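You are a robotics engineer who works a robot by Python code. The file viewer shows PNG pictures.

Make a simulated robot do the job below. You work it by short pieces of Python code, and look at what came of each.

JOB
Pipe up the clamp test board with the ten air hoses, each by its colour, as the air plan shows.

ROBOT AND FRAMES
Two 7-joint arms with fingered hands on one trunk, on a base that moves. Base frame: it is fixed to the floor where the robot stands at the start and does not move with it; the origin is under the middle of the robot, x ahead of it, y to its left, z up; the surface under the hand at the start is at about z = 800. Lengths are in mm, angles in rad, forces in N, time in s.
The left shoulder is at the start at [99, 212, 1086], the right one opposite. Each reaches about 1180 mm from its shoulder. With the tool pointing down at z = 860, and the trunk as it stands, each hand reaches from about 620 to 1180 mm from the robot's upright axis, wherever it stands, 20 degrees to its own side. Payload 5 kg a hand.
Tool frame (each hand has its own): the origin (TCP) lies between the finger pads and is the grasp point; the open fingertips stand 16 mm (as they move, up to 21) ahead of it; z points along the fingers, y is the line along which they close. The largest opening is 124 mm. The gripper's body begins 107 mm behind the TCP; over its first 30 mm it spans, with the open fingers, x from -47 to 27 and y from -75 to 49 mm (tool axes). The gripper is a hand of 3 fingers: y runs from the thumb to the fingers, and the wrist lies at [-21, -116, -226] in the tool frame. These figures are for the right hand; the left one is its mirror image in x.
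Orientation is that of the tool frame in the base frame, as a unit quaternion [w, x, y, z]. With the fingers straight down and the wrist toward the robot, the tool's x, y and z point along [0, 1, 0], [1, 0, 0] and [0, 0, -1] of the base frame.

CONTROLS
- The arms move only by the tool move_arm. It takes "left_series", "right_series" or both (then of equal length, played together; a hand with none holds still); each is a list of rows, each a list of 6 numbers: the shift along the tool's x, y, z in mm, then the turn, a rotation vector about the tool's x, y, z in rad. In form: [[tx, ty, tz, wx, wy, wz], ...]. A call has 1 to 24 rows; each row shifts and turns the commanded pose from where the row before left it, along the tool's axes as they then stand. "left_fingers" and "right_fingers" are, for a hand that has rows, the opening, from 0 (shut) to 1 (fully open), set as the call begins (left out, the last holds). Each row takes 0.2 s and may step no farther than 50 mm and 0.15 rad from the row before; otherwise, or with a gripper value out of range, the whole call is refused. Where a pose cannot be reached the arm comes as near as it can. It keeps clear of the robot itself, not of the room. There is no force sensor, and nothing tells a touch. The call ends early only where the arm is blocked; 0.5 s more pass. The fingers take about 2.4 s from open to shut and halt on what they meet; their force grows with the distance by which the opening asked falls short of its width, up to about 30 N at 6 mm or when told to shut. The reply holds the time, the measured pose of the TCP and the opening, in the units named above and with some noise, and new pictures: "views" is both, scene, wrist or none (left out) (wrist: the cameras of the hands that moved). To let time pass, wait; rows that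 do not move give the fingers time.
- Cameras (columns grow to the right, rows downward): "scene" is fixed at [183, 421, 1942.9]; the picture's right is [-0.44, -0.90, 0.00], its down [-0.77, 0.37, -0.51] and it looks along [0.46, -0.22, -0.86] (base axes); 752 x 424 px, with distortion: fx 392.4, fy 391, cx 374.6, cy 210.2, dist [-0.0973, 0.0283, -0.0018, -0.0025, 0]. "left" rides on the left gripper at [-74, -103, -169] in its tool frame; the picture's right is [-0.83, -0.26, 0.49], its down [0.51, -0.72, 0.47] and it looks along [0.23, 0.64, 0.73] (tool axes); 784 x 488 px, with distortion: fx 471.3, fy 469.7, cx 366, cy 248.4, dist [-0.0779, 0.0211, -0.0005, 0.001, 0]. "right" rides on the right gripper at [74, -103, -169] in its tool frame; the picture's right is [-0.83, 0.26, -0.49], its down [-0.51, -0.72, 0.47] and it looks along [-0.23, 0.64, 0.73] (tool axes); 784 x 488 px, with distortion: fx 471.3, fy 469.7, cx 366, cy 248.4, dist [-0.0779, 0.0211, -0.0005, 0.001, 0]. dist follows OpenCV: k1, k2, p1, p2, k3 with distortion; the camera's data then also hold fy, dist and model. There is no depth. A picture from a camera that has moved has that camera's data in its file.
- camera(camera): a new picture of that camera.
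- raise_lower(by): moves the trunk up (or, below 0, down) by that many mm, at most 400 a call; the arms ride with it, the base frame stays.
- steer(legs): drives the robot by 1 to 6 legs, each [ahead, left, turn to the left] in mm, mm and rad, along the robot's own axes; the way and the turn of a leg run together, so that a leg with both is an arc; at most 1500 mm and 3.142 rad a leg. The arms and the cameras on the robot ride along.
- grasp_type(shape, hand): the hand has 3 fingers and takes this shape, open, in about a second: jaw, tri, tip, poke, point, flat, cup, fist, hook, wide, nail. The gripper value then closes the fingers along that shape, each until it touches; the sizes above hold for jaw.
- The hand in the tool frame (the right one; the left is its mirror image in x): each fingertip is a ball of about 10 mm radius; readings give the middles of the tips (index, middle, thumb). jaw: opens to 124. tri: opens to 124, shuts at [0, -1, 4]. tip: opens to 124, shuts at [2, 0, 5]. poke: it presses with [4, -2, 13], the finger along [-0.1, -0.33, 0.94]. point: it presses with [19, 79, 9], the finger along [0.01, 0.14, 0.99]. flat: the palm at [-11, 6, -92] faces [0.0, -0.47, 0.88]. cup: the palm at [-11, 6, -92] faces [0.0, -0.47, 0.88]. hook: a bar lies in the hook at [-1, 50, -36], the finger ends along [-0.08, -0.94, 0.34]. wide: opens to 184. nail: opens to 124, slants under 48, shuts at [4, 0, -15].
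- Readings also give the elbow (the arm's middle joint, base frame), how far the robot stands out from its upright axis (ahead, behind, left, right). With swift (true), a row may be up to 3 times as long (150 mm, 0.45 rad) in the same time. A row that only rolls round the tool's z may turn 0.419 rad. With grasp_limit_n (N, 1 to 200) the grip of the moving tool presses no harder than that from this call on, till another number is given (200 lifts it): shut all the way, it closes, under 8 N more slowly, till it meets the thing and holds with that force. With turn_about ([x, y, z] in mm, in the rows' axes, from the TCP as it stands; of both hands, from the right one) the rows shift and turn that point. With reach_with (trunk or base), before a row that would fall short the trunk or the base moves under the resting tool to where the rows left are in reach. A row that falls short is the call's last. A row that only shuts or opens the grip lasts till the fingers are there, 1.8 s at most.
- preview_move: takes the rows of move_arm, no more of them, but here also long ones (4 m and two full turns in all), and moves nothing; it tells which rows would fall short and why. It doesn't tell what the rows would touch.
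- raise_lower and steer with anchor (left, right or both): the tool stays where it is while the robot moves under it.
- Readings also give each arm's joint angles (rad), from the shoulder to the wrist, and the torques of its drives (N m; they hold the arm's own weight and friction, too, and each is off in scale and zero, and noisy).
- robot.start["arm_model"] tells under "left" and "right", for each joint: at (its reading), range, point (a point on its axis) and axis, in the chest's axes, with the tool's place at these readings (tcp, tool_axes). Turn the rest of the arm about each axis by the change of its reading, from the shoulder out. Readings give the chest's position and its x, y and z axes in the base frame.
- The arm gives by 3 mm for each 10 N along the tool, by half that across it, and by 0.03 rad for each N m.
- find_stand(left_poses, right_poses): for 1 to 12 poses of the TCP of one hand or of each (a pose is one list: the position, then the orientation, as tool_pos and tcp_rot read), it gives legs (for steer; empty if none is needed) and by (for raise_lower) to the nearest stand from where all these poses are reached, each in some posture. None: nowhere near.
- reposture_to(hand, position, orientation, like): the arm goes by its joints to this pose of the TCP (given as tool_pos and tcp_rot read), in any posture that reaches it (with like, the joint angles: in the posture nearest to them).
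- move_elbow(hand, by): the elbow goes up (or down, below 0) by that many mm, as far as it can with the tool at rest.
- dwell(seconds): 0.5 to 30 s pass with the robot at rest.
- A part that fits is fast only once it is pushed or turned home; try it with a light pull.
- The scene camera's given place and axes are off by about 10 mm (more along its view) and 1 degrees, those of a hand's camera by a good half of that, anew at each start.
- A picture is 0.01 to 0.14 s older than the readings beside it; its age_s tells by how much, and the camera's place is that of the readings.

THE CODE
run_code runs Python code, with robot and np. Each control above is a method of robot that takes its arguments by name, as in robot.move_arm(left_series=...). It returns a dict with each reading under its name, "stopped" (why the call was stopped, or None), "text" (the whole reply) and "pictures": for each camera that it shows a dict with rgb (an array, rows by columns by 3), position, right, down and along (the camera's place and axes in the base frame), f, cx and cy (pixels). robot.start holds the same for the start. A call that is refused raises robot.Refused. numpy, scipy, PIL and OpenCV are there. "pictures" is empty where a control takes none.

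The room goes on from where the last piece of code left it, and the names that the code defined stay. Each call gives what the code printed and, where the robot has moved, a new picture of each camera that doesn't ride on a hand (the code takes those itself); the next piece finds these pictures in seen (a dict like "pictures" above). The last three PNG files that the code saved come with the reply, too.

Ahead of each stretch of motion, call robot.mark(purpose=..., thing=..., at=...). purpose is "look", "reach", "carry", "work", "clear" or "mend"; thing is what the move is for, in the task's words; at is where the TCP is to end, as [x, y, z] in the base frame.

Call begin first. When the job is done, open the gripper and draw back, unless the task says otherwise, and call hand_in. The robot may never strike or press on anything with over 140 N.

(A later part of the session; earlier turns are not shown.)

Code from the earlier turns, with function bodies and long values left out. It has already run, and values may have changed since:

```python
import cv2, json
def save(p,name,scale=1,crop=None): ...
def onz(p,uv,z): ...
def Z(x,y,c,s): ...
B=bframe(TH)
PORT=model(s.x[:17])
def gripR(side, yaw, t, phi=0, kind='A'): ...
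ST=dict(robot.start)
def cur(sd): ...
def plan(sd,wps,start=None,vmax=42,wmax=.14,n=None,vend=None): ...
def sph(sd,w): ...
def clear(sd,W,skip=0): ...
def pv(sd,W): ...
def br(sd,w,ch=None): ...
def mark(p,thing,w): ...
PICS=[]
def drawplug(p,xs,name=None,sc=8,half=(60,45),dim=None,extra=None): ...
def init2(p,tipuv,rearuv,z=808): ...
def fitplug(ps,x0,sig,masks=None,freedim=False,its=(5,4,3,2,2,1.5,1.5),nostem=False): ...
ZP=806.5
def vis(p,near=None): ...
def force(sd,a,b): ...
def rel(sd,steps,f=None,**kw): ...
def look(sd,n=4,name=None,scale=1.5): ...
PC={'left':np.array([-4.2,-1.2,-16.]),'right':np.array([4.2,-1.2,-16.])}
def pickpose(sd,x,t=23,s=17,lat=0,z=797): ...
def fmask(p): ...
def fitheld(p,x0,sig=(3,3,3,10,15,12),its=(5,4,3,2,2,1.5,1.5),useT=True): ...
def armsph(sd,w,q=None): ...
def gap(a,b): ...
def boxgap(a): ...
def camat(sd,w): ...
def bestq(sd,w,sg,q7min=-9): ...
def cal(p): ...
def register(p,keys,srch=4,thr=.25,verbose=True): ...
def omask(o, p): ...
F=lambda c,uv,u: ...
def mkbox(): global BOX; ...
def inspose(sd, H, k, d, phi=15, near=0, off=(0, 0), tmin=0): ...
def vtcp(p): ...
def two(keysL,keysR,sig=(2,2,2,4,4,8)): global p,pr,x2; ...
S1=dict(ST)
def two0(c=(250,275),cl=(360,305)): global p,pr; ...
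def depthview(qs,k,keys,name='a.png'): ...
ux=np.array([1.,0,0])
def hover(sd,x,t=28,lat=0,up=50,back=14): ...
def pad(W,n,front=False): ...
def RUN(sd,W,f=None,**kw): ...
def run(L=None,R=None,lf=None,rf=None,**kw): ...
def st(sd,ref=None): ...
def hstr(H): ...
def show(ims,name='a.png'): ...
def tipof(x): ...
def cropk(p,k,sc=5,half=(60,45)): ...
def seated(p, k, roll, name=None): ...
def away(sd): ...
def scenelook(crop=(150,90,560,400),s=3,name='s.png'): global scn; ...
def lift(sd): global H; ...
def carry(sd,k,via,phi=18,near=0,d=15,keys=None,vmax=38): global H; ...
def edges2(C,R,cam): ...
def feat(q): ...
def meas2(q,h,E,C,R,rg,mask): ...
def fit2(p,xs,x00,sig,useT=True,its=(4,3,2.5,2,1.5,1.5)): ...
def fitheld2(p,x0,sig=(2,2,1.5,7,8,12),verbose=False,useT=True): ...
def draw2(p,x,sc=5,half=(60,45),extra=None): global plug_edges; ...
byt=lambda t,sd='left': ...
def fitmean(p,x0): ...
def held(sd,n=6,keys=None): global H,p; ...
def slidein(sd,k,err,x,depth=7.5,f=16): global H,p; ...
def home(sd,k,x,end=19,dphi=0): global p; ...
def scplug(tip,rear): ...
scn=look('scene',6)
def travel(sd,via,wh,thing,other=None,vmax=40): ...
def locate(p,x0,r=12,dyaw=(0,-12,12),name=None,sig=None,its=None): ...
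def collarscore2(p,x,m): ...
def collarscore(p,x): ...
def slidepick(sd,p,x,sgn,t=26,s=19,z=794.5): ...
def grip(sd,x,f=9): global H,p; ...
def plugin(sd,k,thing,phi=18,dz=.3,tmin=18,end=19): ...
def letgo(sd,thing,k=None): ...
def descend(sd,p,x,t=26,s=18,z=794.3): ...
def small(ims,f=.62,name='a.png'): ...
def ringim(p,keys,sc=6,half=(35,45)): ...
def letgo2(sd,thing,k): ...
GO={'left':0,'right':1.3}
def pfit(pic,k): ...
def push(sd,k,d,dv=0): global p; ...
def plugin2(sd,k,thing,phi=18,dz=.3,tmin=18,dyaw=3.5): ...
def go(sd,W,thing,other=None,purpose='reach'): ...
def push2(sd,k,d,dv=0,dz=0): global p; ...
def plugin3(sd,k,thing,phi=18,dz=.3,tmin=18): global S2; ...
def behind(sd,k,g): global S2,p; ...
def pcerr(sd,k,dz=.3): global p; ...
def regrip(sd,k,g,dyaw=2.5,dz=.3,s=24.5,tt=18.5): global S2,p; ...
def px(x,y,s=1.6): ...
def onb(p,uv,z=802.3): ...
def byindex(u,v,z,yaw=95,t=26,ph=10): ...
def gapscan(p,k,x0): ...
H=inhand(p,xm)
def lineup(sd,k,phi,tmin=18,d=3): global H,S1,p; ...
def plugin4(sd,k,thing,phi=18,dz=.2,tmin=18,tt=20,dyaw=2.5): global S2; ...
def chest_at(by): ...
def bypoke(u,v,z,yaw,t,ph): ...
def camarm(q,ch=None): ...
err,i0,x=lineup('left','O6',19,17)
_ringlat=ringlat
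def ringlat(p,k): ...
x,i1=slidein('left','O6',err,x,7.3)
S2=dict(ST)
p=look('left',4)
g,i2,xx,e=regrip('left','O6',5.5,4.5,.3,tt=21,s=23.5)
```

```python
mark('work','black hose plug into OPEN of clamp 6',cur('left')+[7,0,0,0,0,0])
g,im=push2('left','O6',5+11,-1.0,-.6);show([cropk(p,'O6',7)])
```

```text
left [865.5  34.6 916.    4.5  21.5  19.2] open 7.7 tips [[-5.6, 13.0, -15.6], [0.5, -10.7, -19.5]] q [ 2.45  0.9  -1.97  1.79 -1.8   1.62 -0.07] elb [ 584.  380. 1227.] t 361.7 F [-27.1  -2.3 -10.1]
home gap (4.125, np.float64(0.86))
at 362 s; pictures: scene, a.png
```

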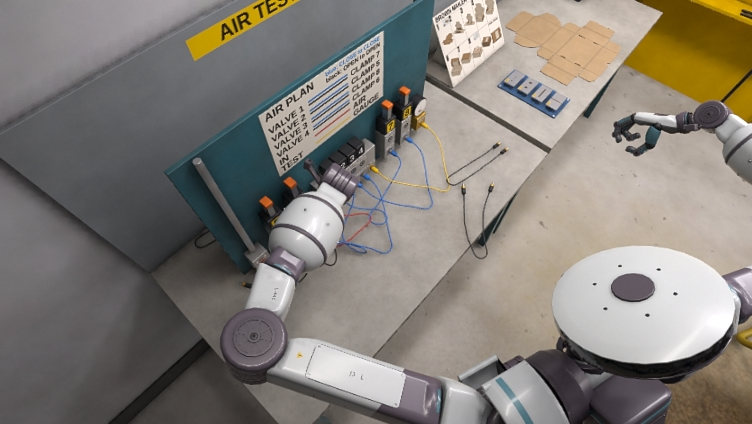

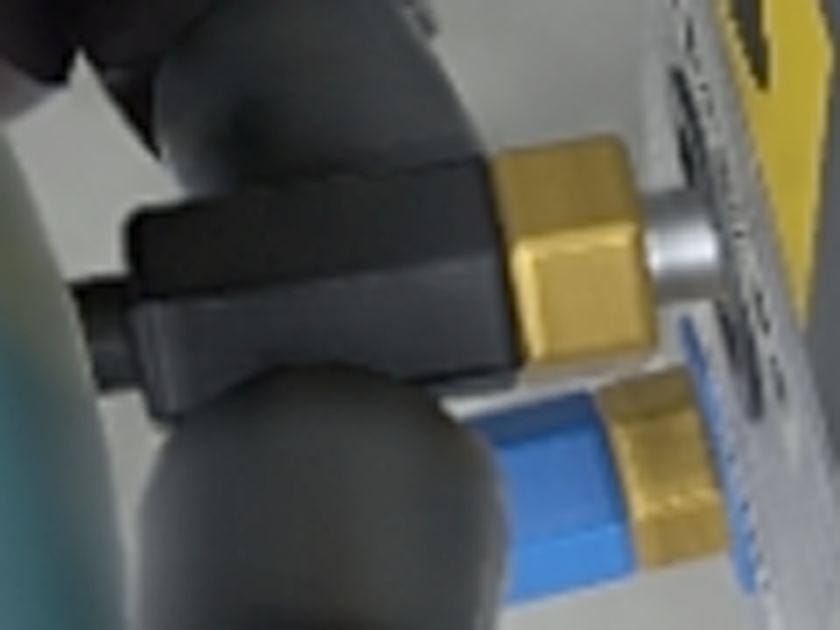

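```python
def behind(sd,k,g,dz=0.,f=.035,s=38):
    global p,S2
    sg=1 if sd=='left' else -1
    pp,RR=vtcp(p);pc=B.T@(pp+RR@PC[sd]);P5=B.T@PORT[k];F=force(sd,S2,ST)[0];off=-F*[.27,.15,.25];off[0]=np.clip(off[0],0,8)
    o=B.T@ringlat(p,k)[0]
    tgt=np.r_[P5[0]-g-s,P5[1]+o[1]-.4*sg,P5[2]+dz];d=tgt-pc;print('shift',d.round(1),'load',off.round(1))
    if off[0]>2.5: rel(sd,[-off]);off=0*off
    rel(sd,[-off-[.3,0,0],d*[.3,.3,.3]+[.3,0,0],d*[.45,.5,.5],d*[.25,.2,.2]],.14,grasp_limit_n=200)
    p=look(sd,4);pp,RR=vtcp(p);e=tgt-B.T@(pp+RR@PC[sd]);print('before closing',e.round(1));e[0]=0 if abs(e[0])<2 else e[0];e[1:]*=.75*(np.abs(e[1:])>.9)
    if np.abs(e).max()>2: rel(sd,[e]);e=0*e
    S2=dict(ST);rel(sd,[e]+[[0,0,0]]*(2 if e.any() else 0),f);st(sd,S2);p=look(sd,6);g=gapscan(p,k,P5)
    pp,RR=vtcp(p);e=P5+o+[0,0,dz]-B.T@(pp+RR@PC[sd]);print('gap',g,'pc to axis',e.round(1));return g,cropk(p,k,6,(75,45)),e
mark('mend','black hose plug into OPEN of clamp 6',cur('left')+[-24,2,3,0,0,0])
g,im,e=behind('left','O6',4.8);show([im])
```

```text
shift [-21.3   4.2   2.8] load [7.3 0.3 2.5]
before closing [-0.2 -1.2  0.9]
left [842.5  37.9 920.6   4.3  21.2  19.3] open 5.7 tips [[-5.6, 9.3, -16.9], [-2.8, -11.0, -18.0]] q [ 2.45  0.92 -1.96  1.85 -1.8   1.64 -0.04] elb [ 577.  393. 1228.] t 365.9 F [-1.   0.1 -0.4]
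gap (4.75, np.float64(0.87)) pc to axis [42.8  0.9 -0.6]
at 366 s; pictures: scene, a.png
```

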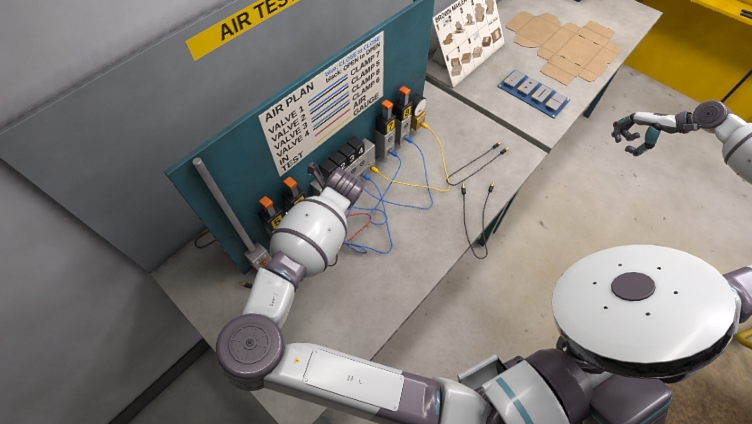

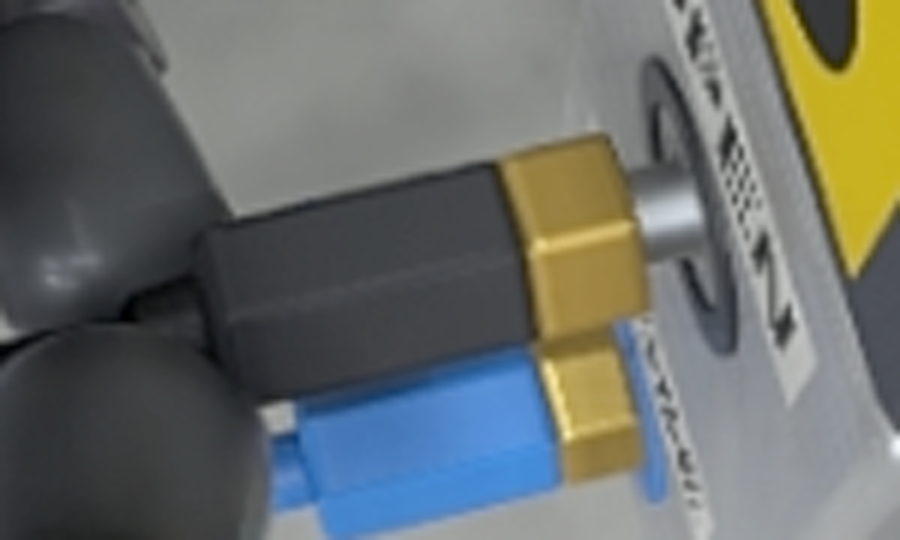

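```python
mark('work','black hose plug into OPEN of clamp 6',cur('left')+[10,0,0,0,0,0])
g,im=push2('left','O6',19,0,-.3);show([cropk(p,'O6',7,(70,45))])
```

```text
left [861.2  37.6 920.7   4.2  21.3  19.3] open 4.5 tips [[-5.7, 13.0, -12.6], [-2.6, -15.0, -16.2]] q [ 2.44  0.91 -1.96  1.8  -1.8   1.63 -0.08] elb [ 576.  386. 1226.] t 367.7 F [-4.9 -0.2 -0.5]
home gap (0.25, np.float64(0.87))
at 368 s; pictures: scene, a.png
```

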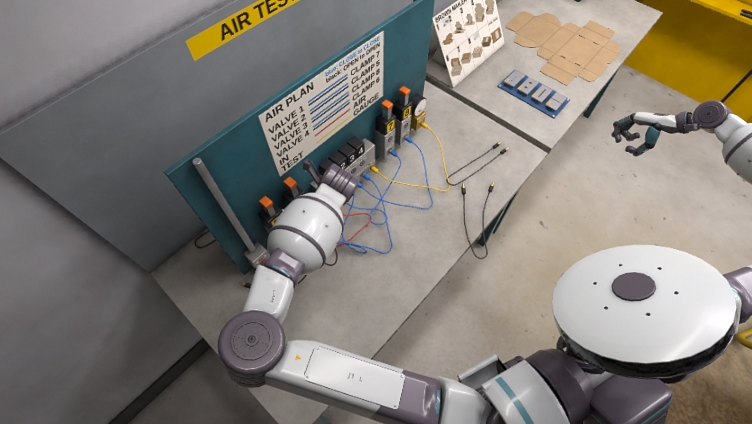

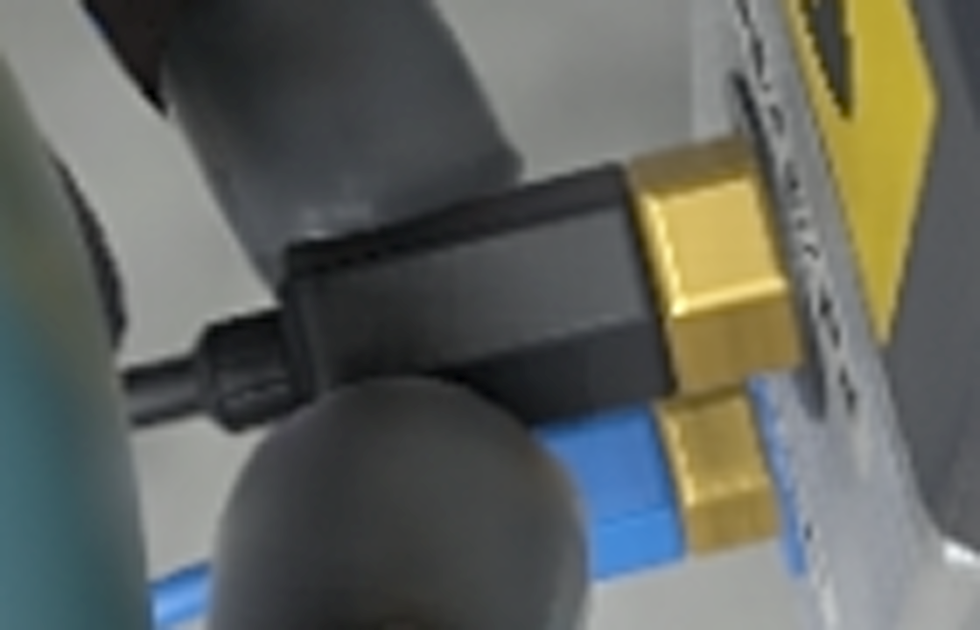

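```python
def letgo3(sd,thing,k):
    mark('clear',thing,cur(sd)+[-30,0,40,0,0,0]);F=force(sd,S2,ST)[0];b=np.clip(-F[0]*.27,0,8)+2
    rel(sd,[-b*.5*ux,-b*.5*ux]);F=force(sd,S2,ST)[0];rel(sd,[[0,0,0]],.19)
    q=look(sd,6);print('pull',F,'open',ST[sd+'_opening'],'released gap',gapscan(q,k,B.T@PORT[k]));return q
q=letgo3('left','black hose plug in OPEN of clamp 6','O6');save(q,'b.png',1.5)
scenelook((215,235,315,315),10,'s.png')
```

```text
pull [1.9 0.  1.9] open 24.3 released gap (1.25, np.float64(0.87))
at 370 s; pictures: scene, b.png, s.png
```

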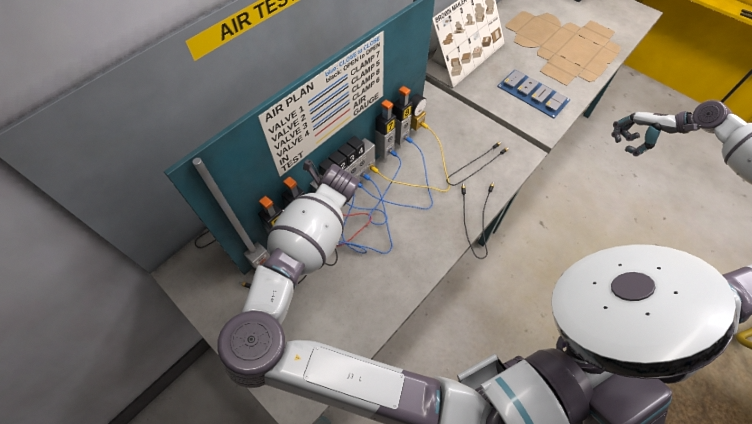

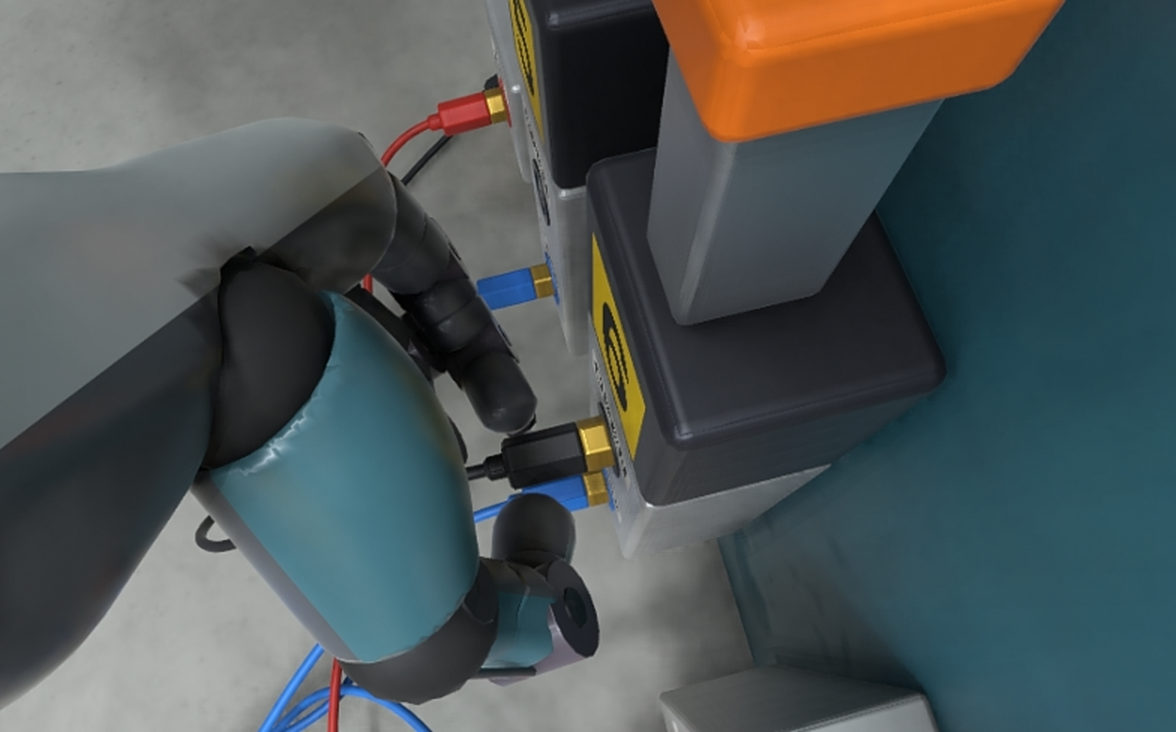

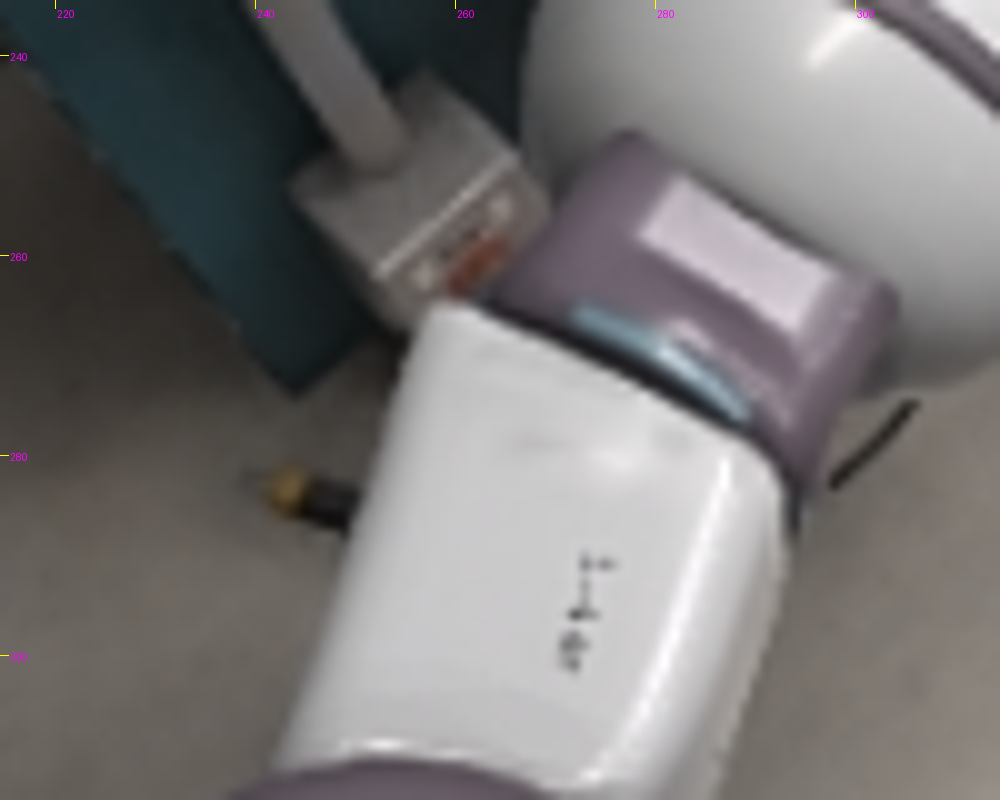

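```python
c=(215,235);xs=scplug(Z(243,472,c,10),Z(365,515,c,10));print(xs.round(1))
print('hand cam hose',[onb(q,px(*u,1.5)).tolist() for u in[(450,137),(430,157),(405,182)]],'plug bit',onb(q,px(492,82,1.5),806))
print('scene hose',[(B.T@onz(cal(scn),Z(*u,c,10),802.3)).round().tolist() for u in[(835,487),(915,402)]])
print('red',[onb(q,px(*u,1.5),z).tolist() for u,z in[((430,122),873),((395,145),868),((368,285),855)]])
T=np.array(ST['left_fingertips'])
def byidx(u,v,z,yaw,t=26,ph=10): return np.r_[np.array([u,v,z])-B.T@gripR('left',yaw,t,ph)@T[0],yaw,t,ph]
for y in(-60,-75,-90):
    w=byidx(835,262,812,y);print(y,w.round(),clear('left',[w],6)[::2],br('left',w));print((sph('left',w)[0][[0,1,2,3,4,6,8,9,13]]).round().tolist())
```

```text
[909.9 302.9 805.4  23.7   0.    0. ]
hand cam hose [[851.6, 269.4, 802.3], [838.1, 258.8, 802.3], [821.7, 246.0, 802.3]] plug bit [882.5 298.5 806. ]
scene hose [[783.0, 185.0, 802.0], [785.0, 149.0, 802.0]]
red [[847.6, 220.8, 873.0], [829.4, 216.9, 868.0], [804.6, 156.2, 855.0]]
-60 [815. 248. 802. -60.  26.  10.] (np.float64(35.5), 0, 7, 0)  | 0.53 [ 0.5  1.1  0.1  2.   0.8 -1.2  1.4] ez 940..1122 | 0.53 [ 0.5  1.1  0.1  2.  -2.3  1.2 -1.7] ez 940..1122
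[[829.0, 258.0, 815.0], [801.0, 244.0, 820.0], [847.0, 273.0, 819.0], [776.0, 237.0, 837.0], [861.0, 294.0, 839.0], [853.0, 297.0, 865.0], [765.0, 244.0, 861.0], [768.0, 259.0, 887.0], [743.0, 217.0, 1015.0]]
-75 [812. 253. 802. -75.  26.  10.] (np.float64(32.5), 0, 6, 4)  | 0.60 [ 0.4  1.1  0.2  1.9  1.  -1.2  1.1] ez 933..1110 | 0.60 [ 0.4  1.1  0.2  1.9 -2.1  1.2 -2.1] ez 933..1110
[[828.0, 260.0, 815.0], [798.0, 254.0, 820.0], [849.0, 269.0, 819.0], [772.0, 253.0, 837.0], [868.0, 286.0, 839.0], [861.0, 291.0, 865.0], [763.0, 262.0, 861.0], [769.0, 277.0, 887.0], [735.0, 242.0, 1015.0]]
-90 [811. 260. 802. -90.  26.  10.] (np.float64(22.7), 0, 6, 4)  | 0.70 [ 0.5  1.1  0.2  1.8  1.2 -1.2  0.7] ez 927..1124 | 0.66 [ 0.2  1.5  0.1  1.8 -1.6  0.7 -2.3] ez 927..1124
[[827.0, 262.0, 815.0], [797.0, 264.0, 820.0], [850.0, 266.0, 819.0], [771.0, 270.0, 837.0], [873.0, 277.0, 839.0], [868.0, 283.0, 865.0], [766.0, 281.0, 861.0], [775.0, 293.0, 887.0], [733.0, 269.0, 1015.0]]
at 370 s; pictures: none, as the robot has not moved
```

```python
wh=byidx(846,262,850,-60)
w,wa=away('left');W=plan('left',[wa,[745,170,985,-20,24,14],[790,265,900,-55,26,10],wh],start=w,vmax=40,wmax=.148)
go('left',W,'loose plug of the black hose from clamp 6')
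p=look('left',6,'b.png',1.6)
```

```text
13 (np.float64(24.9), 'row', 0, 'sph', 3, 'box', 11) 722 every row is in reach
left [824.7 247.5 838.5 -60.   25.8  10.3] open 24.5 tips [[-4.0, 22.0, -13.9], [-2.6, -22.9, -16.5]] q [ 2.37  1.56 -2.02  1.98 -2.13  0.92 -1.42] elb [ 369.  594. 1141.] t 372.9
at 373 s; pictures: scene, b.png
```

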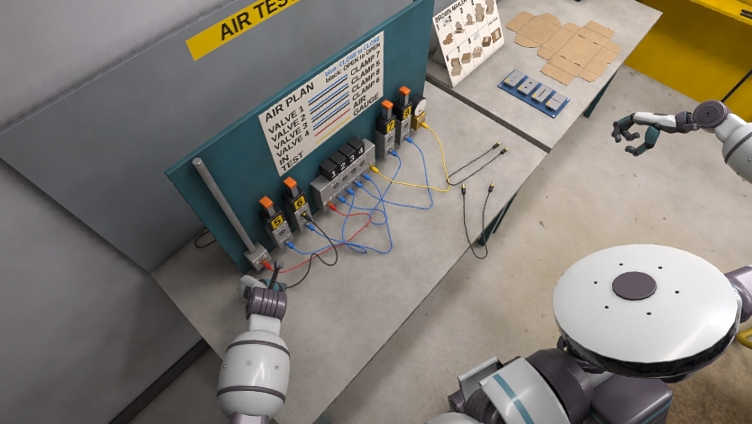

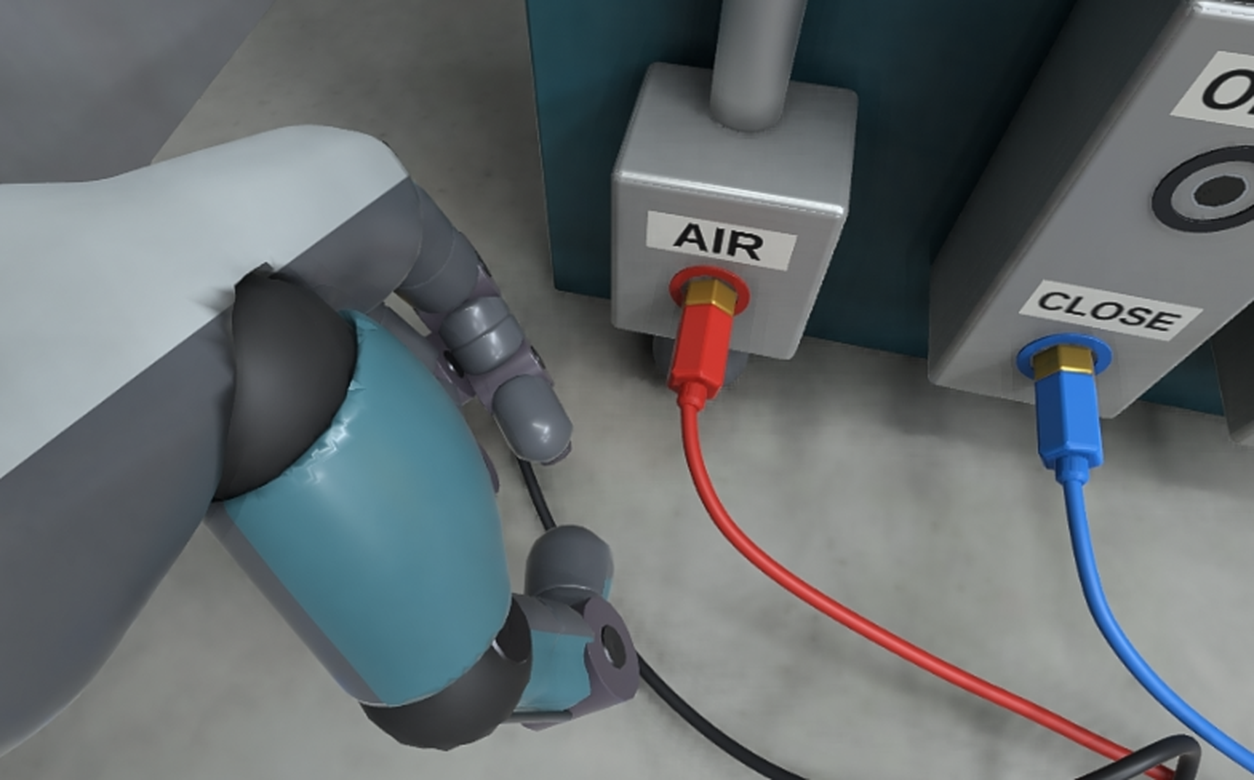

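```python
hs=np.array([onb(p,px(*u)) for u in[(525,465),(548,525),(645,668),(750,752)]]);print(hs.tolist())
a=hs[0,:2]-hs[1,:2];a/=np.linalg.norm(a);n=np.array([a[1],-a[0]]);c0=hs[1,:2]+a*2+n*5;print(a.round(2),c0.round(1))
T=np.array(ST['left_fingertips']);S0=dict(ST);w0=vis(p,-60)
pts=[(0,0),(-4,2),(-12,6),(-25,12),(-42,19),(-62,26),(-82,32),(-100,37),(-114,40),(-124,42),(-130,43)]
W=plan('left',[byidx(*c0,828,-60),byidx(*c0,810.3,-60)],start=w0,vend=5)
W=np.vstack([W]+[byidx(*(c0+d),810.3,-60+12*i/10) for i,d in enumerate(pts) if i])
print(clear('left',W,6),pv('left',W).split('\n')[0]);mark('mend','loose plug of the black hose from clamp 6',W[-1])
RUN('left',W);st('left',S0);p=look('left',6,'b.png',1.6)
```

```text
[[853.3, 272.4, 802.3], [834.1, 258.8, 802.3], [797.0, 218.1, 802.3], [781.0, 183.9, 802.3]]
[0.82 0.58] [838.6 255.9]
(np.float64(33.8), 'row', 13, 'sph', 7, 'box', 0) every row is in reach
left [693.6 280.8 801.6 -48.2  26.6   9.7] open 24.4 tips [[-4.5, 21.9, -15.3], [-2.6, -22.9, -16.5]] q [ 2.4   1.81 -2.15  2.3  -2.44  1.07 -1.1 ] elb [ 257.  633. 1109.] t 375.9 F [ 3.4  2.  12.5]
at 376 s; pictures: scene, b.png
```

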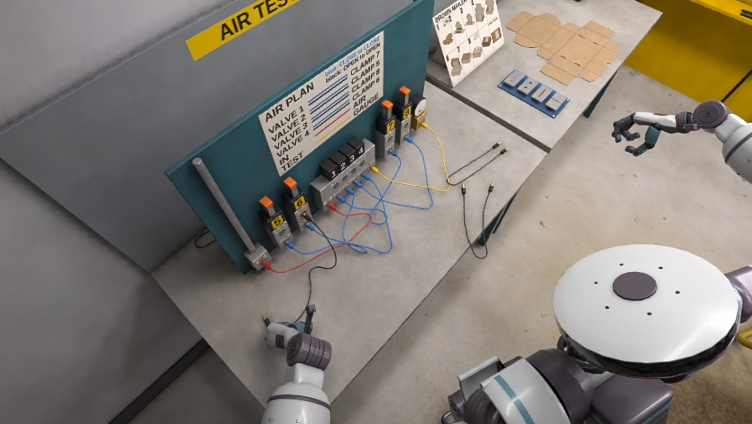

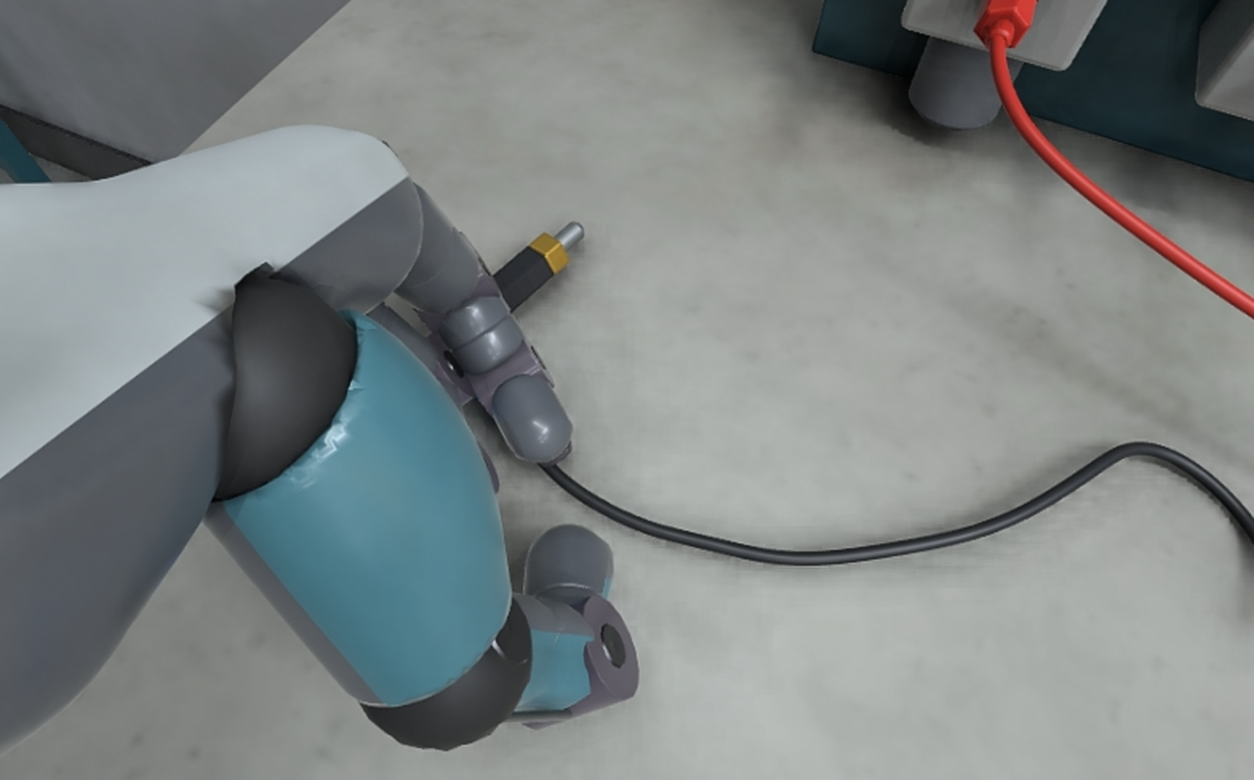

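```python
x0=init2(p,px(580,227),px(478,311),ZP);a=B.T@onz(cal(p),px(580,227),ZP);x0[:2]=a[:2]-12.15*np.array([np.cos(np.radians(x0[3])),np.sin(np.radians(x0[3]))]);x=locate(p,x0,6)
wh=hover('left',x,26,up=42,back=16);w0=vis(p,-48)
W=plan('left',[w0+[0,0,30,0,0,-2],wh+[-8,0,8,0,0,0],wh],start=w0,vmax=24);go('left',W,'loose plug of the black hose from clamp 6')
p=look('left',6,'b.png',1.2);x=locate(p,x,14);show([drawplug(p,[x],sc=5,half=(70,45))])
```

```text
plug [776.5 328.7 805.4 -12.8  -0.   -0.2] (0.28, 50, 73) collar 0.34
7 (np.float64(24.7), 'row', 0, 'sph', 5, 'box', 0) 763 every row is in reach
left [747.3 336.  834.9 -12.5  25.4   0. ] open 23.5 tips [[-5.2, 22.8, -13.2], [-2.6, -22.9, -16.5]] q [ 2.36  1.59 -2.06  2.23 -2.47  1.61 -0.53] elb [ 359.  602. 1133.] t 377.5
plug [770.6 330.3 805.4 -29.4  -0.   -0.6] (0.38, 34, 73) collar 0.98
at 378 s; pictures: scene, b.png, a.png
```

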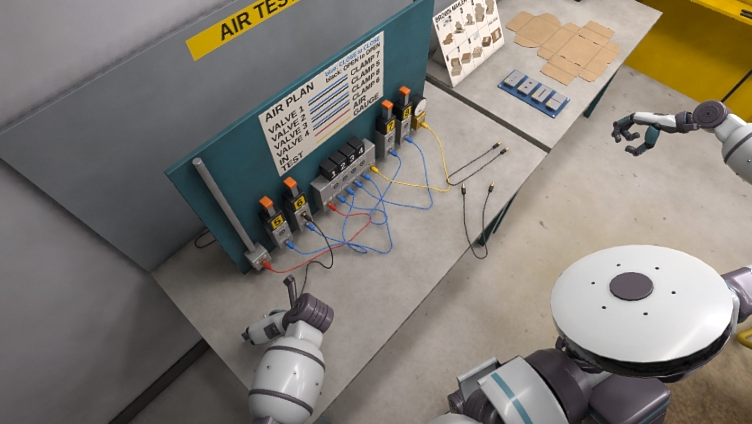

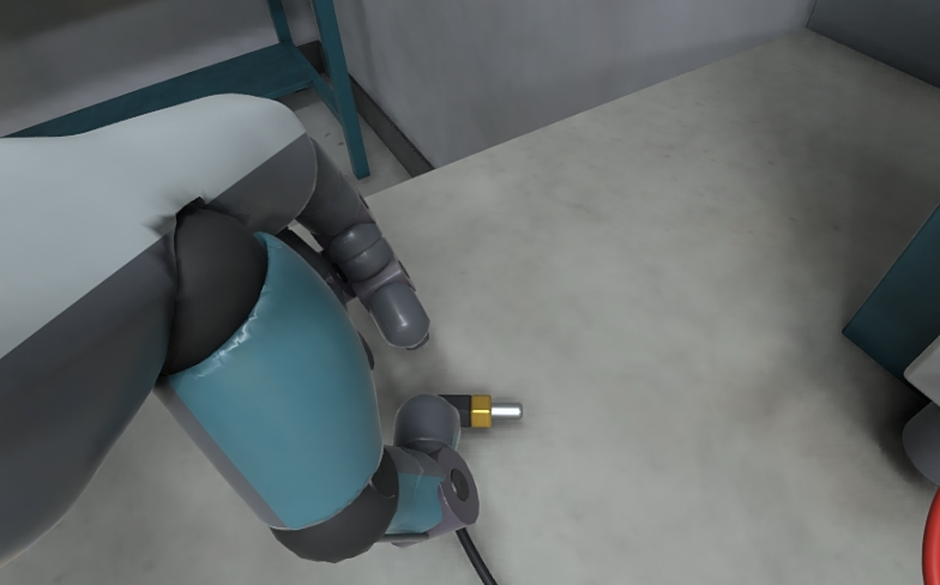

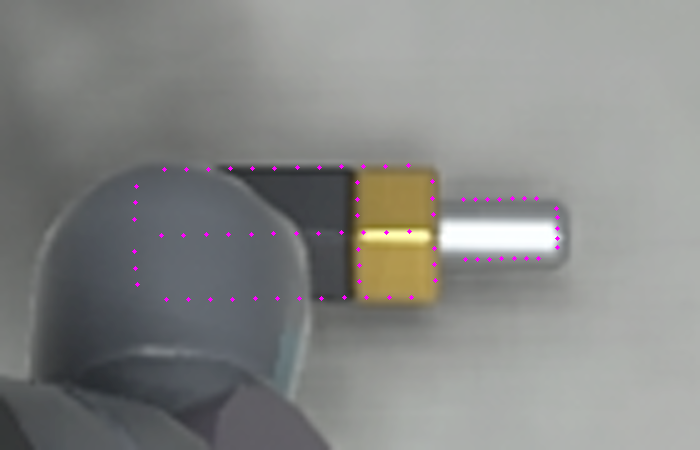

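```python
print('rack foot',onb(p,px(362,178,1.2),0),'bench corner',onb(p,px(806,28,1.2),800),'board corner',onb(p,px(843,332,1.2),800))
mark('reach','loose plug of the black hose from clamp 6',pickpose('left',x,26,s=18,z=794.3))
descend('left',p,x);assert cur('left')[2]<796.6
i1=grip('left',x);mark('carry','black hose from clamp 6 to OPEN of valve 4',inspose('left',H,'O4',15,20,tmin=18));i2=lift('left');show([i1,i2])
```

```text
rack foot [1048.1 1542.9    0. ] bench corner [1158.7  492.3  800. ] board corner [930.8 284.  800. ]
left [758.4 337.4 796.5 -29.6  26.1   0. ] open 23.5 tips [[-3.6, 22.7, -13.5], [-2.6, -22.9, -16.5]] q [ 2.28  1.67 -2.07  2.2  -2.61  1.29 -0.76] elb [ 323.  615. 1124.] t 378.7 F [1.  0.2 3.9]
left [758.3 337.5 796.3 -29.8  26.2  -0. ] open 6.0 tips [[-6.1, 10.4, -13.7], [-2.9, -17.6, -15.8]] q [ 2.28  1.67 -2.07  2.2  -2.61  1.29 -0.76] elb [ 325.  616. 1124.] t 381.0
gripped [769.5 327.9 805.5 -35.8  -0.4  -1. ] (0.4, 34, 73) H [-17.1  -3.5  -1. ] t 26.4 yaw -6.0
left [760.5 337.6 820.6 -29.7  26.2  -0.1] open 5.5 tips [[-6.1, 10.4, -13.7], [-2.9, -16.5, -15.9]] q [ 2.29  1.69 -2.02  2.21 -2.57  1.32 -0.8 ] elb [ 314.  620. 1127.] t 382.0
held [771.3 327.  831.4 -37.2   5.5   4.2] z/pitch 831.6/6.8, 831.2/4.3 sc 0.64 d [13.9 16.2] H [-17.9  -4.2  -3.1] t 20.4 yaw -7.5
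at 382 s; pictures: scene, a.png
```

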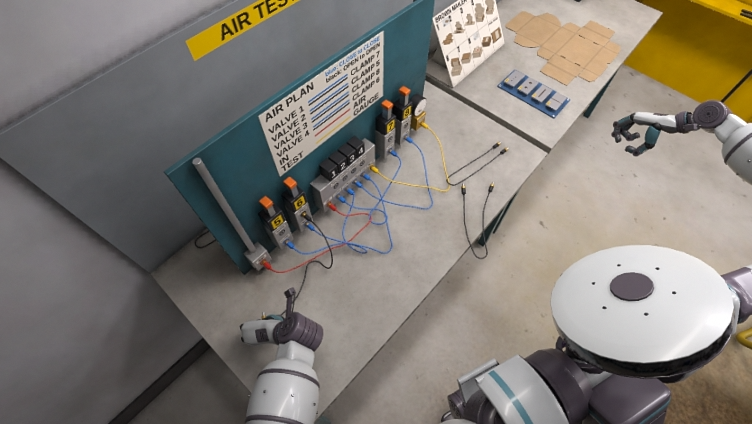

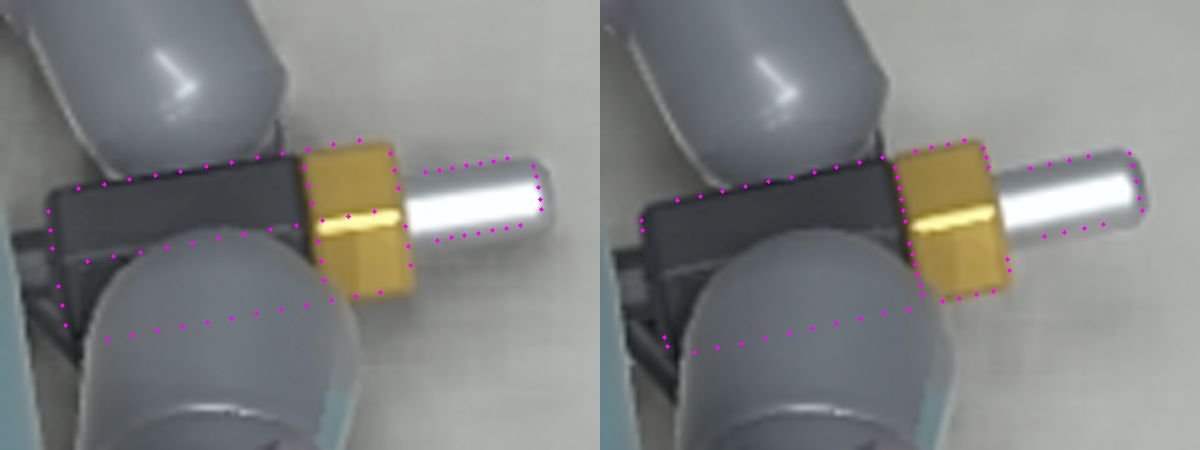

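```python
x,im=carry('left','O4',[[735,320,900,-25,25,2],[690,100,1020,-12,23,8],[735,-190,1000,2,20,16]],phi=19,near=0,vmax=38)
save(p,'b.png',1.3);show([im])
```

```text
22 (np.float64(37.8), 'row', 19, 'sph', 9, 'box', 3) 585 every row is in reach
left [ 840.7 -216.3  922.9    8.    17.5   18.6] open 5.4 tips [[-6.1, 10.4, -13.7], [-2.9, -16.5, -15.9]] q [ 2.37  0.4  -1.9   1.43 -1.6   1.69  0.08] elb [ 630.  145. 1236.] t 386.7
held [ 856.5 -216.2  931.6    0.1    1.3   -4. ] z/pitch 931.8/2.4, 931.4/0.3 sc 0.77 d [14.5 16.6] H [-17.9  -4.5  -2.4] t 18.7 yaw -7.9
tip [ 868.6 -216.2  931.9] port [ 883.5 -217.1  934.2]
at 387 s; pictures: scene, b.png, a.png
```

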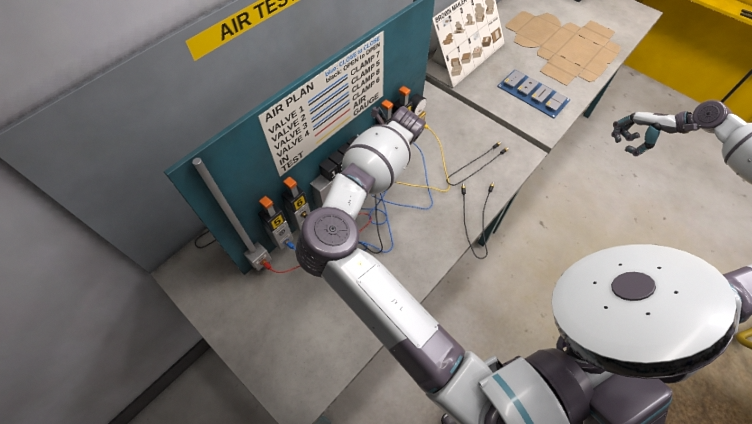

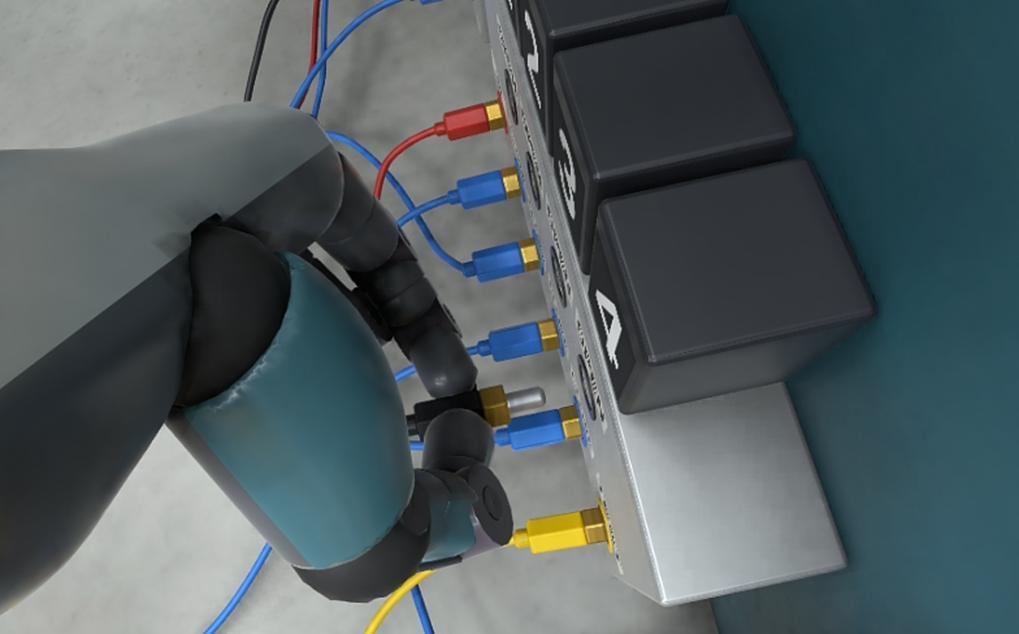

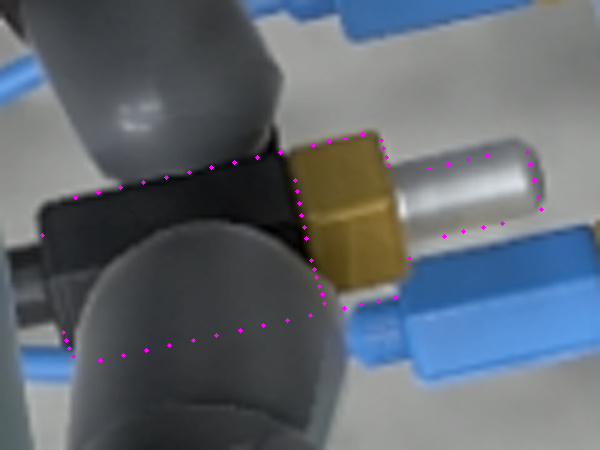

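```python
def plugin5(sd,k,thing,phi=19,dz=.2,tmin=17):
    global S2
    mark('work',thing,inspose(sd,H,k,-8,phi,tmin=tmin))
    err,i0,x=lineup(sd,k,phi,tmin);err[1:]*=.9;err[2]+=dz;err[0]+=GO[sd]
    if np.abs(err[1:]).max()>2.7: show([i0]);raise RuntimeError('line-up doubtful')
    x,i1=slidein(sd,k,err,x,7.8);g=(B.T@PORT[k])[0]-x[0]
    if g+GO[sd]>8.5: show([i0,i1]);raise RuntimeError('not entered')
    S2=dict(S1);g,i2,e=behind(sd,k,g,dz=-.3,f=.025);i2=cropk(p,k,5,(75,45))
    if g[0]+GO[sd]>9.5 or g[1]<.35 or ST[sd+'_opening']>7.5 or np.abs(e[1:]).max()>2.2: show([i0,i1,i2]);raise RuntimeError('regrip doubtful')
    g,i3=push2(sd,k,e[0]-23,np.clip((e[1]-.6)*.6,-1,1),np.clip(e[2]*.6,-1,1))
    show([cv2.resize(i,None,fx=.62,fy=.62,interpolation=cv2.INTER_AREA) for i in [i0,i1,i2,i3]])
plugin5('left','O4','black hose plug into OPEN of valve 4')
```

```text
clear (np.float64(8.0), 'row', 0, 'sph', 3, 'box', 2)
left [ 852.4 -217.4  926.1    8.2   17.    19.2] open 4.4 tips [[-6.1, 10.4, -13.7], [-2.9, -16.5, -15.9]] q [ 2.4   0.39 -1.91  1.4  -1.57  1.68  0.04] elb [ 629.  142. 1239.] t 387.7
ring [-0.   0.9  0.2] 0.24 21.25 tip [ 881.3 -216.3  935. ] pred [ 881.6 -216.6  935.1] to go [ 2.2  0.1 -0.6] 0.76
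left [ 862.4 -218.6  926.9    8.1   17.    19.2] open 3.8 tips [[-6.1, 10.4, -13.7], [-2.3, -17.3, -16.1]] q [ 2.39  0.38 -1.91  1.36 -1.58  1.67  0.02] elb [ 631.  138. 1236.] t 389.0 F [-4.3 -1.4 -0.3]
gap 7.0 0.8 slip -2.0
shift [-22.1  -1.   -7.8] load [1.2 0.2 0.1]
before closing [ 2.2 -1.3  0.3]
left [ 842.  -222.3  919.2    8.1   17.    19.2] open 3.7 tips [[-6.7, 9.5, -15.1], [-3.0, -15.0, -17.3]] q [ 2.39  0.39 -1.91  1.42 -1.58  1.67  0.07] elb [ 628.  143. 1237.] t 392.2 F [-1.7 -0.3 -1. ]
gap (7.25, np.float64(0.94)) pc to axis [44.2  1.7  0. ]
left [ 859.4 -218.6  921.9    8.4   16.6   19.2] open 4.7 tips [[-5.7, 10.4, -13.8], [-0.8, -15.7, -17.5]] q [ 2.38  0.38 -1.91  1.36 -1.58  1.67  0.02] elb [ 634.  138. 1234.] t 393.9 F [-9.3 -0.1  3.9]
home gap (6.25, np.float64(0.74))
at 394 s; pictures: scene, a.png
```

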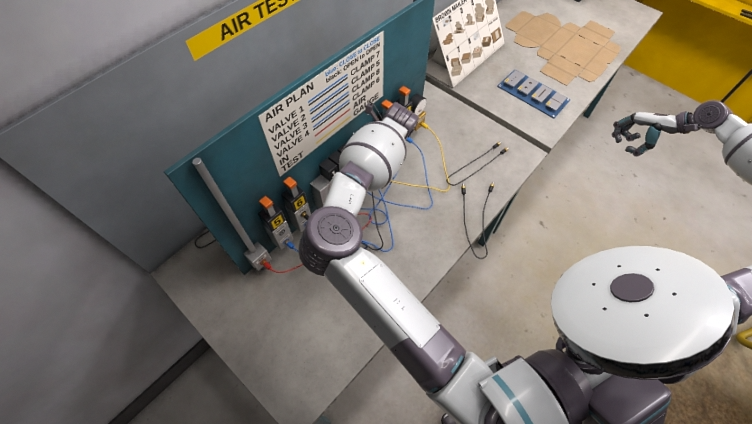

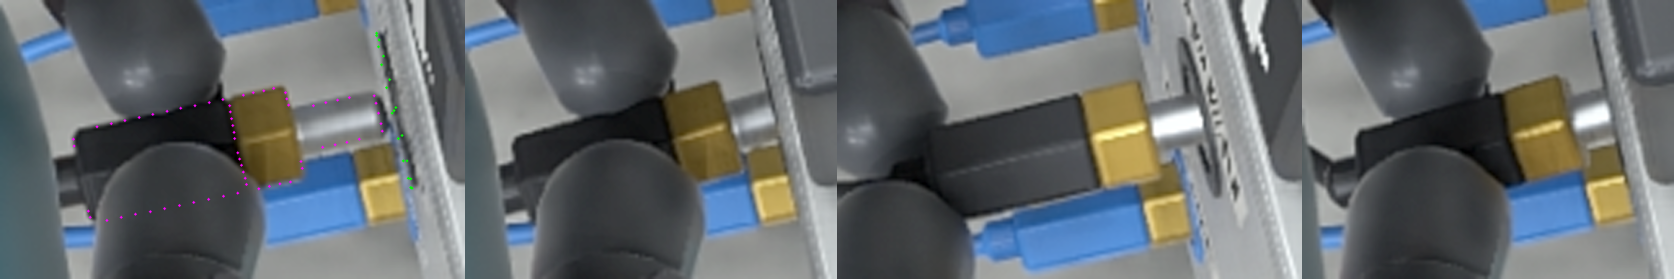

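```python
pb=PICS[-2]
for pic in (pb,):
    for pit in(-6,0,6):
        xx,ql=fitplug([pic],np.r_[876.3,-216.5,934.2-np.tan(np.radians(pit))*7,0,pit,0],[2,2,.5,5,5,30],masks=[fmask(pic)],its=(3,2,1.5,1.5));print(xx.round(1),ql)
mark('mend','black hose plug into OPEN of valve 4',cur('left')+[-20,0,-5,0,0,0])
g,im,e=behind('left','O4',6.5,dz=-2.8,f=.025);show([im])
```

```text
[ 876.8 -217.4  935.     1.2    3.1  -20.6] (0.37, 52, 73)
[ 876.9 -217.3  934.4    0.6    5.3  -20.7] (0.29, 51, 73)
[ 877.  -217.1  933.6   -0.2    8.2  -20.8] (0.18, 50, 73)
shift [-18.6  -1.9  -5.4] load [ 2.5  0.  -1. ]
before closing [-0.   0.1  1.9]
left [ 840.2 -220.5  915.5    8.4   16.5   19.1] open 3.7 tips [[-8.4, 9.8, -15.6], [-2.8, -11.9, -18.3]] q [ 2.38  0.39 -1.9   1.42 -1.58  1.68  0.07] elb [ 630.  141. 1231.] t 397.7 F [-3.7  0.1 -0.9]
gap (7.125, np.float64(0.86)) pc to axis [45.2  0.6  0.6]
at 398 s; pictures: scene, a.png
```

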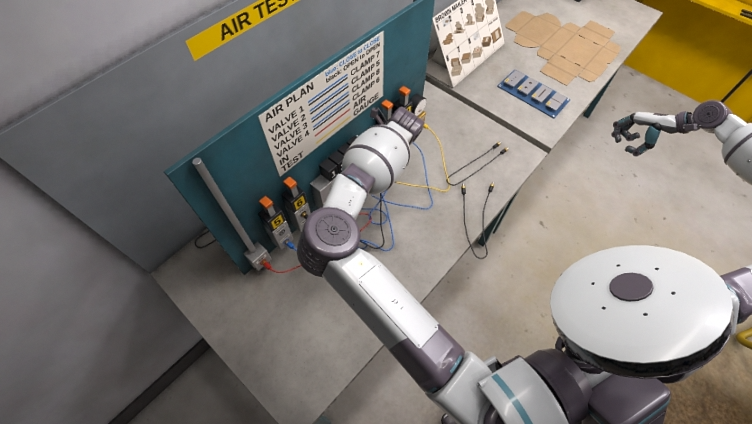

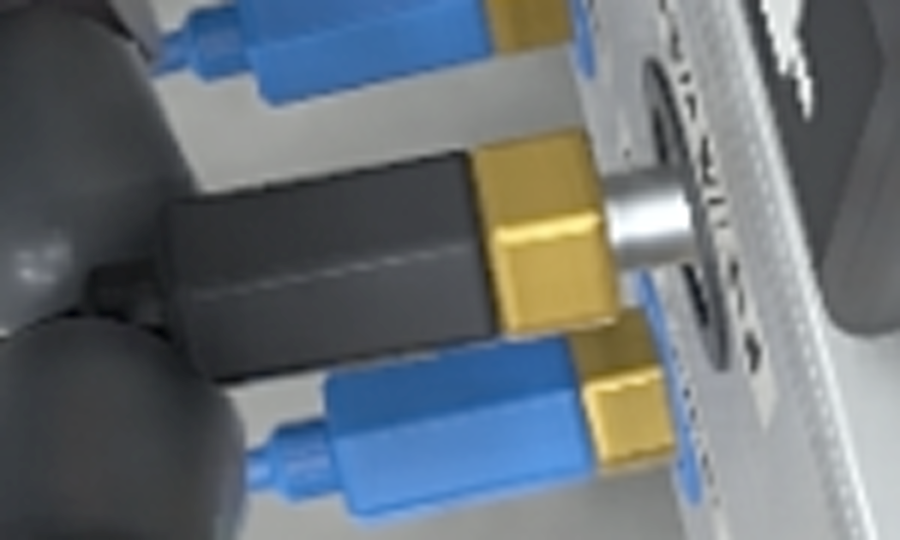

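```python
def pitchfit(pic,k,g):
    P5=B.T@PORT[k];R_=[]
    for pit in(-5,0,5,9):
        for r in(0,30):
            for y in(-3,3):
                xx,ql=fitplug([pic],np.r_[P5[0]-g,P5[1]+.4,P5[2]-np.tan(np.radians(pit))*(g+2),y,pit,r],[2,2,.5,5,5,30],masks=[fmask(pic)],its=(3,2,1.5,1.5));R_.append((ql[1]/ql[2]-ql[0]*.3,xx,ql))
    R_.sort(key=lambda o:-o[0]);print('fit',[(o[1][3:5].round(1).tolist(),o[2][:2]) for o in R_[:3]]);return np.mean([o[1] for o in R_[:2]],0)
xx=pitchfit(p,'O4',7);print(xx.round(1))
for pic in PICS:
    if pic['side']=='left' and abs(pic['st']['time']-365.9)<.05: print('O6 ok',pitchfit(pic,'O6',4.75).round(1))
    if pic['side']=='left' and abs(pic['st']['time']-240.3)<.05: print('C6 failed',pitchfit(pic,'C6',6.75).round(1))
```

```text
fit [([-3.7, 7.6], (0.33, 57)), ([-4.3, 6.8], (0.31, 48)), ([-4.6, 7.2], (0.31, 48))]
[ 877.5 -216.1  934.8   -4.     7.2   37.1]
fit [([3.0, -6.1], (0.3, 54)), ([3.0, -0.2], (0.27, 53)), ([3.5, -1.5], (0.29, 53))]
C6 failed [875.6  43.3 873.9   3.   -3.2   5.5]
fit [([-3.1, 10.2], (0.27, 49)), ([-2.7, 7.2], (0.32, 50)), ([-3.1, 9.9], (0.33, 50))]
O6 ok [879.7  43.4 934.7  -2.9   8.7  14.9]
at 398 s; pictures: none, as the robot has not moved
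```

```python
mark('work','black hose plug into OPEN of valve 4',cur('left')+[14,0,2,0,0,0])
g,im=push2('left','O4',22,-.4,2.2);show([cropk(p,'O4',7,(70,45))])
```

```text
left [ 861.  -221.5  916.3    8.3   16.5   19. ] open 3.0 tips [[-5.8, 11.5, -13.3], [-1.3, -15.1, -16.0]] q [ 2.37  0.38 -1.9   1.35 -1.58  1.67  0.02] elb [ 631.  133. 1229.] t 399.3 F [-5.7 -1.4 -5.2]
home gap (4.75, np.float64(0.98))
at 399 s; pictures: scene, a.png
```

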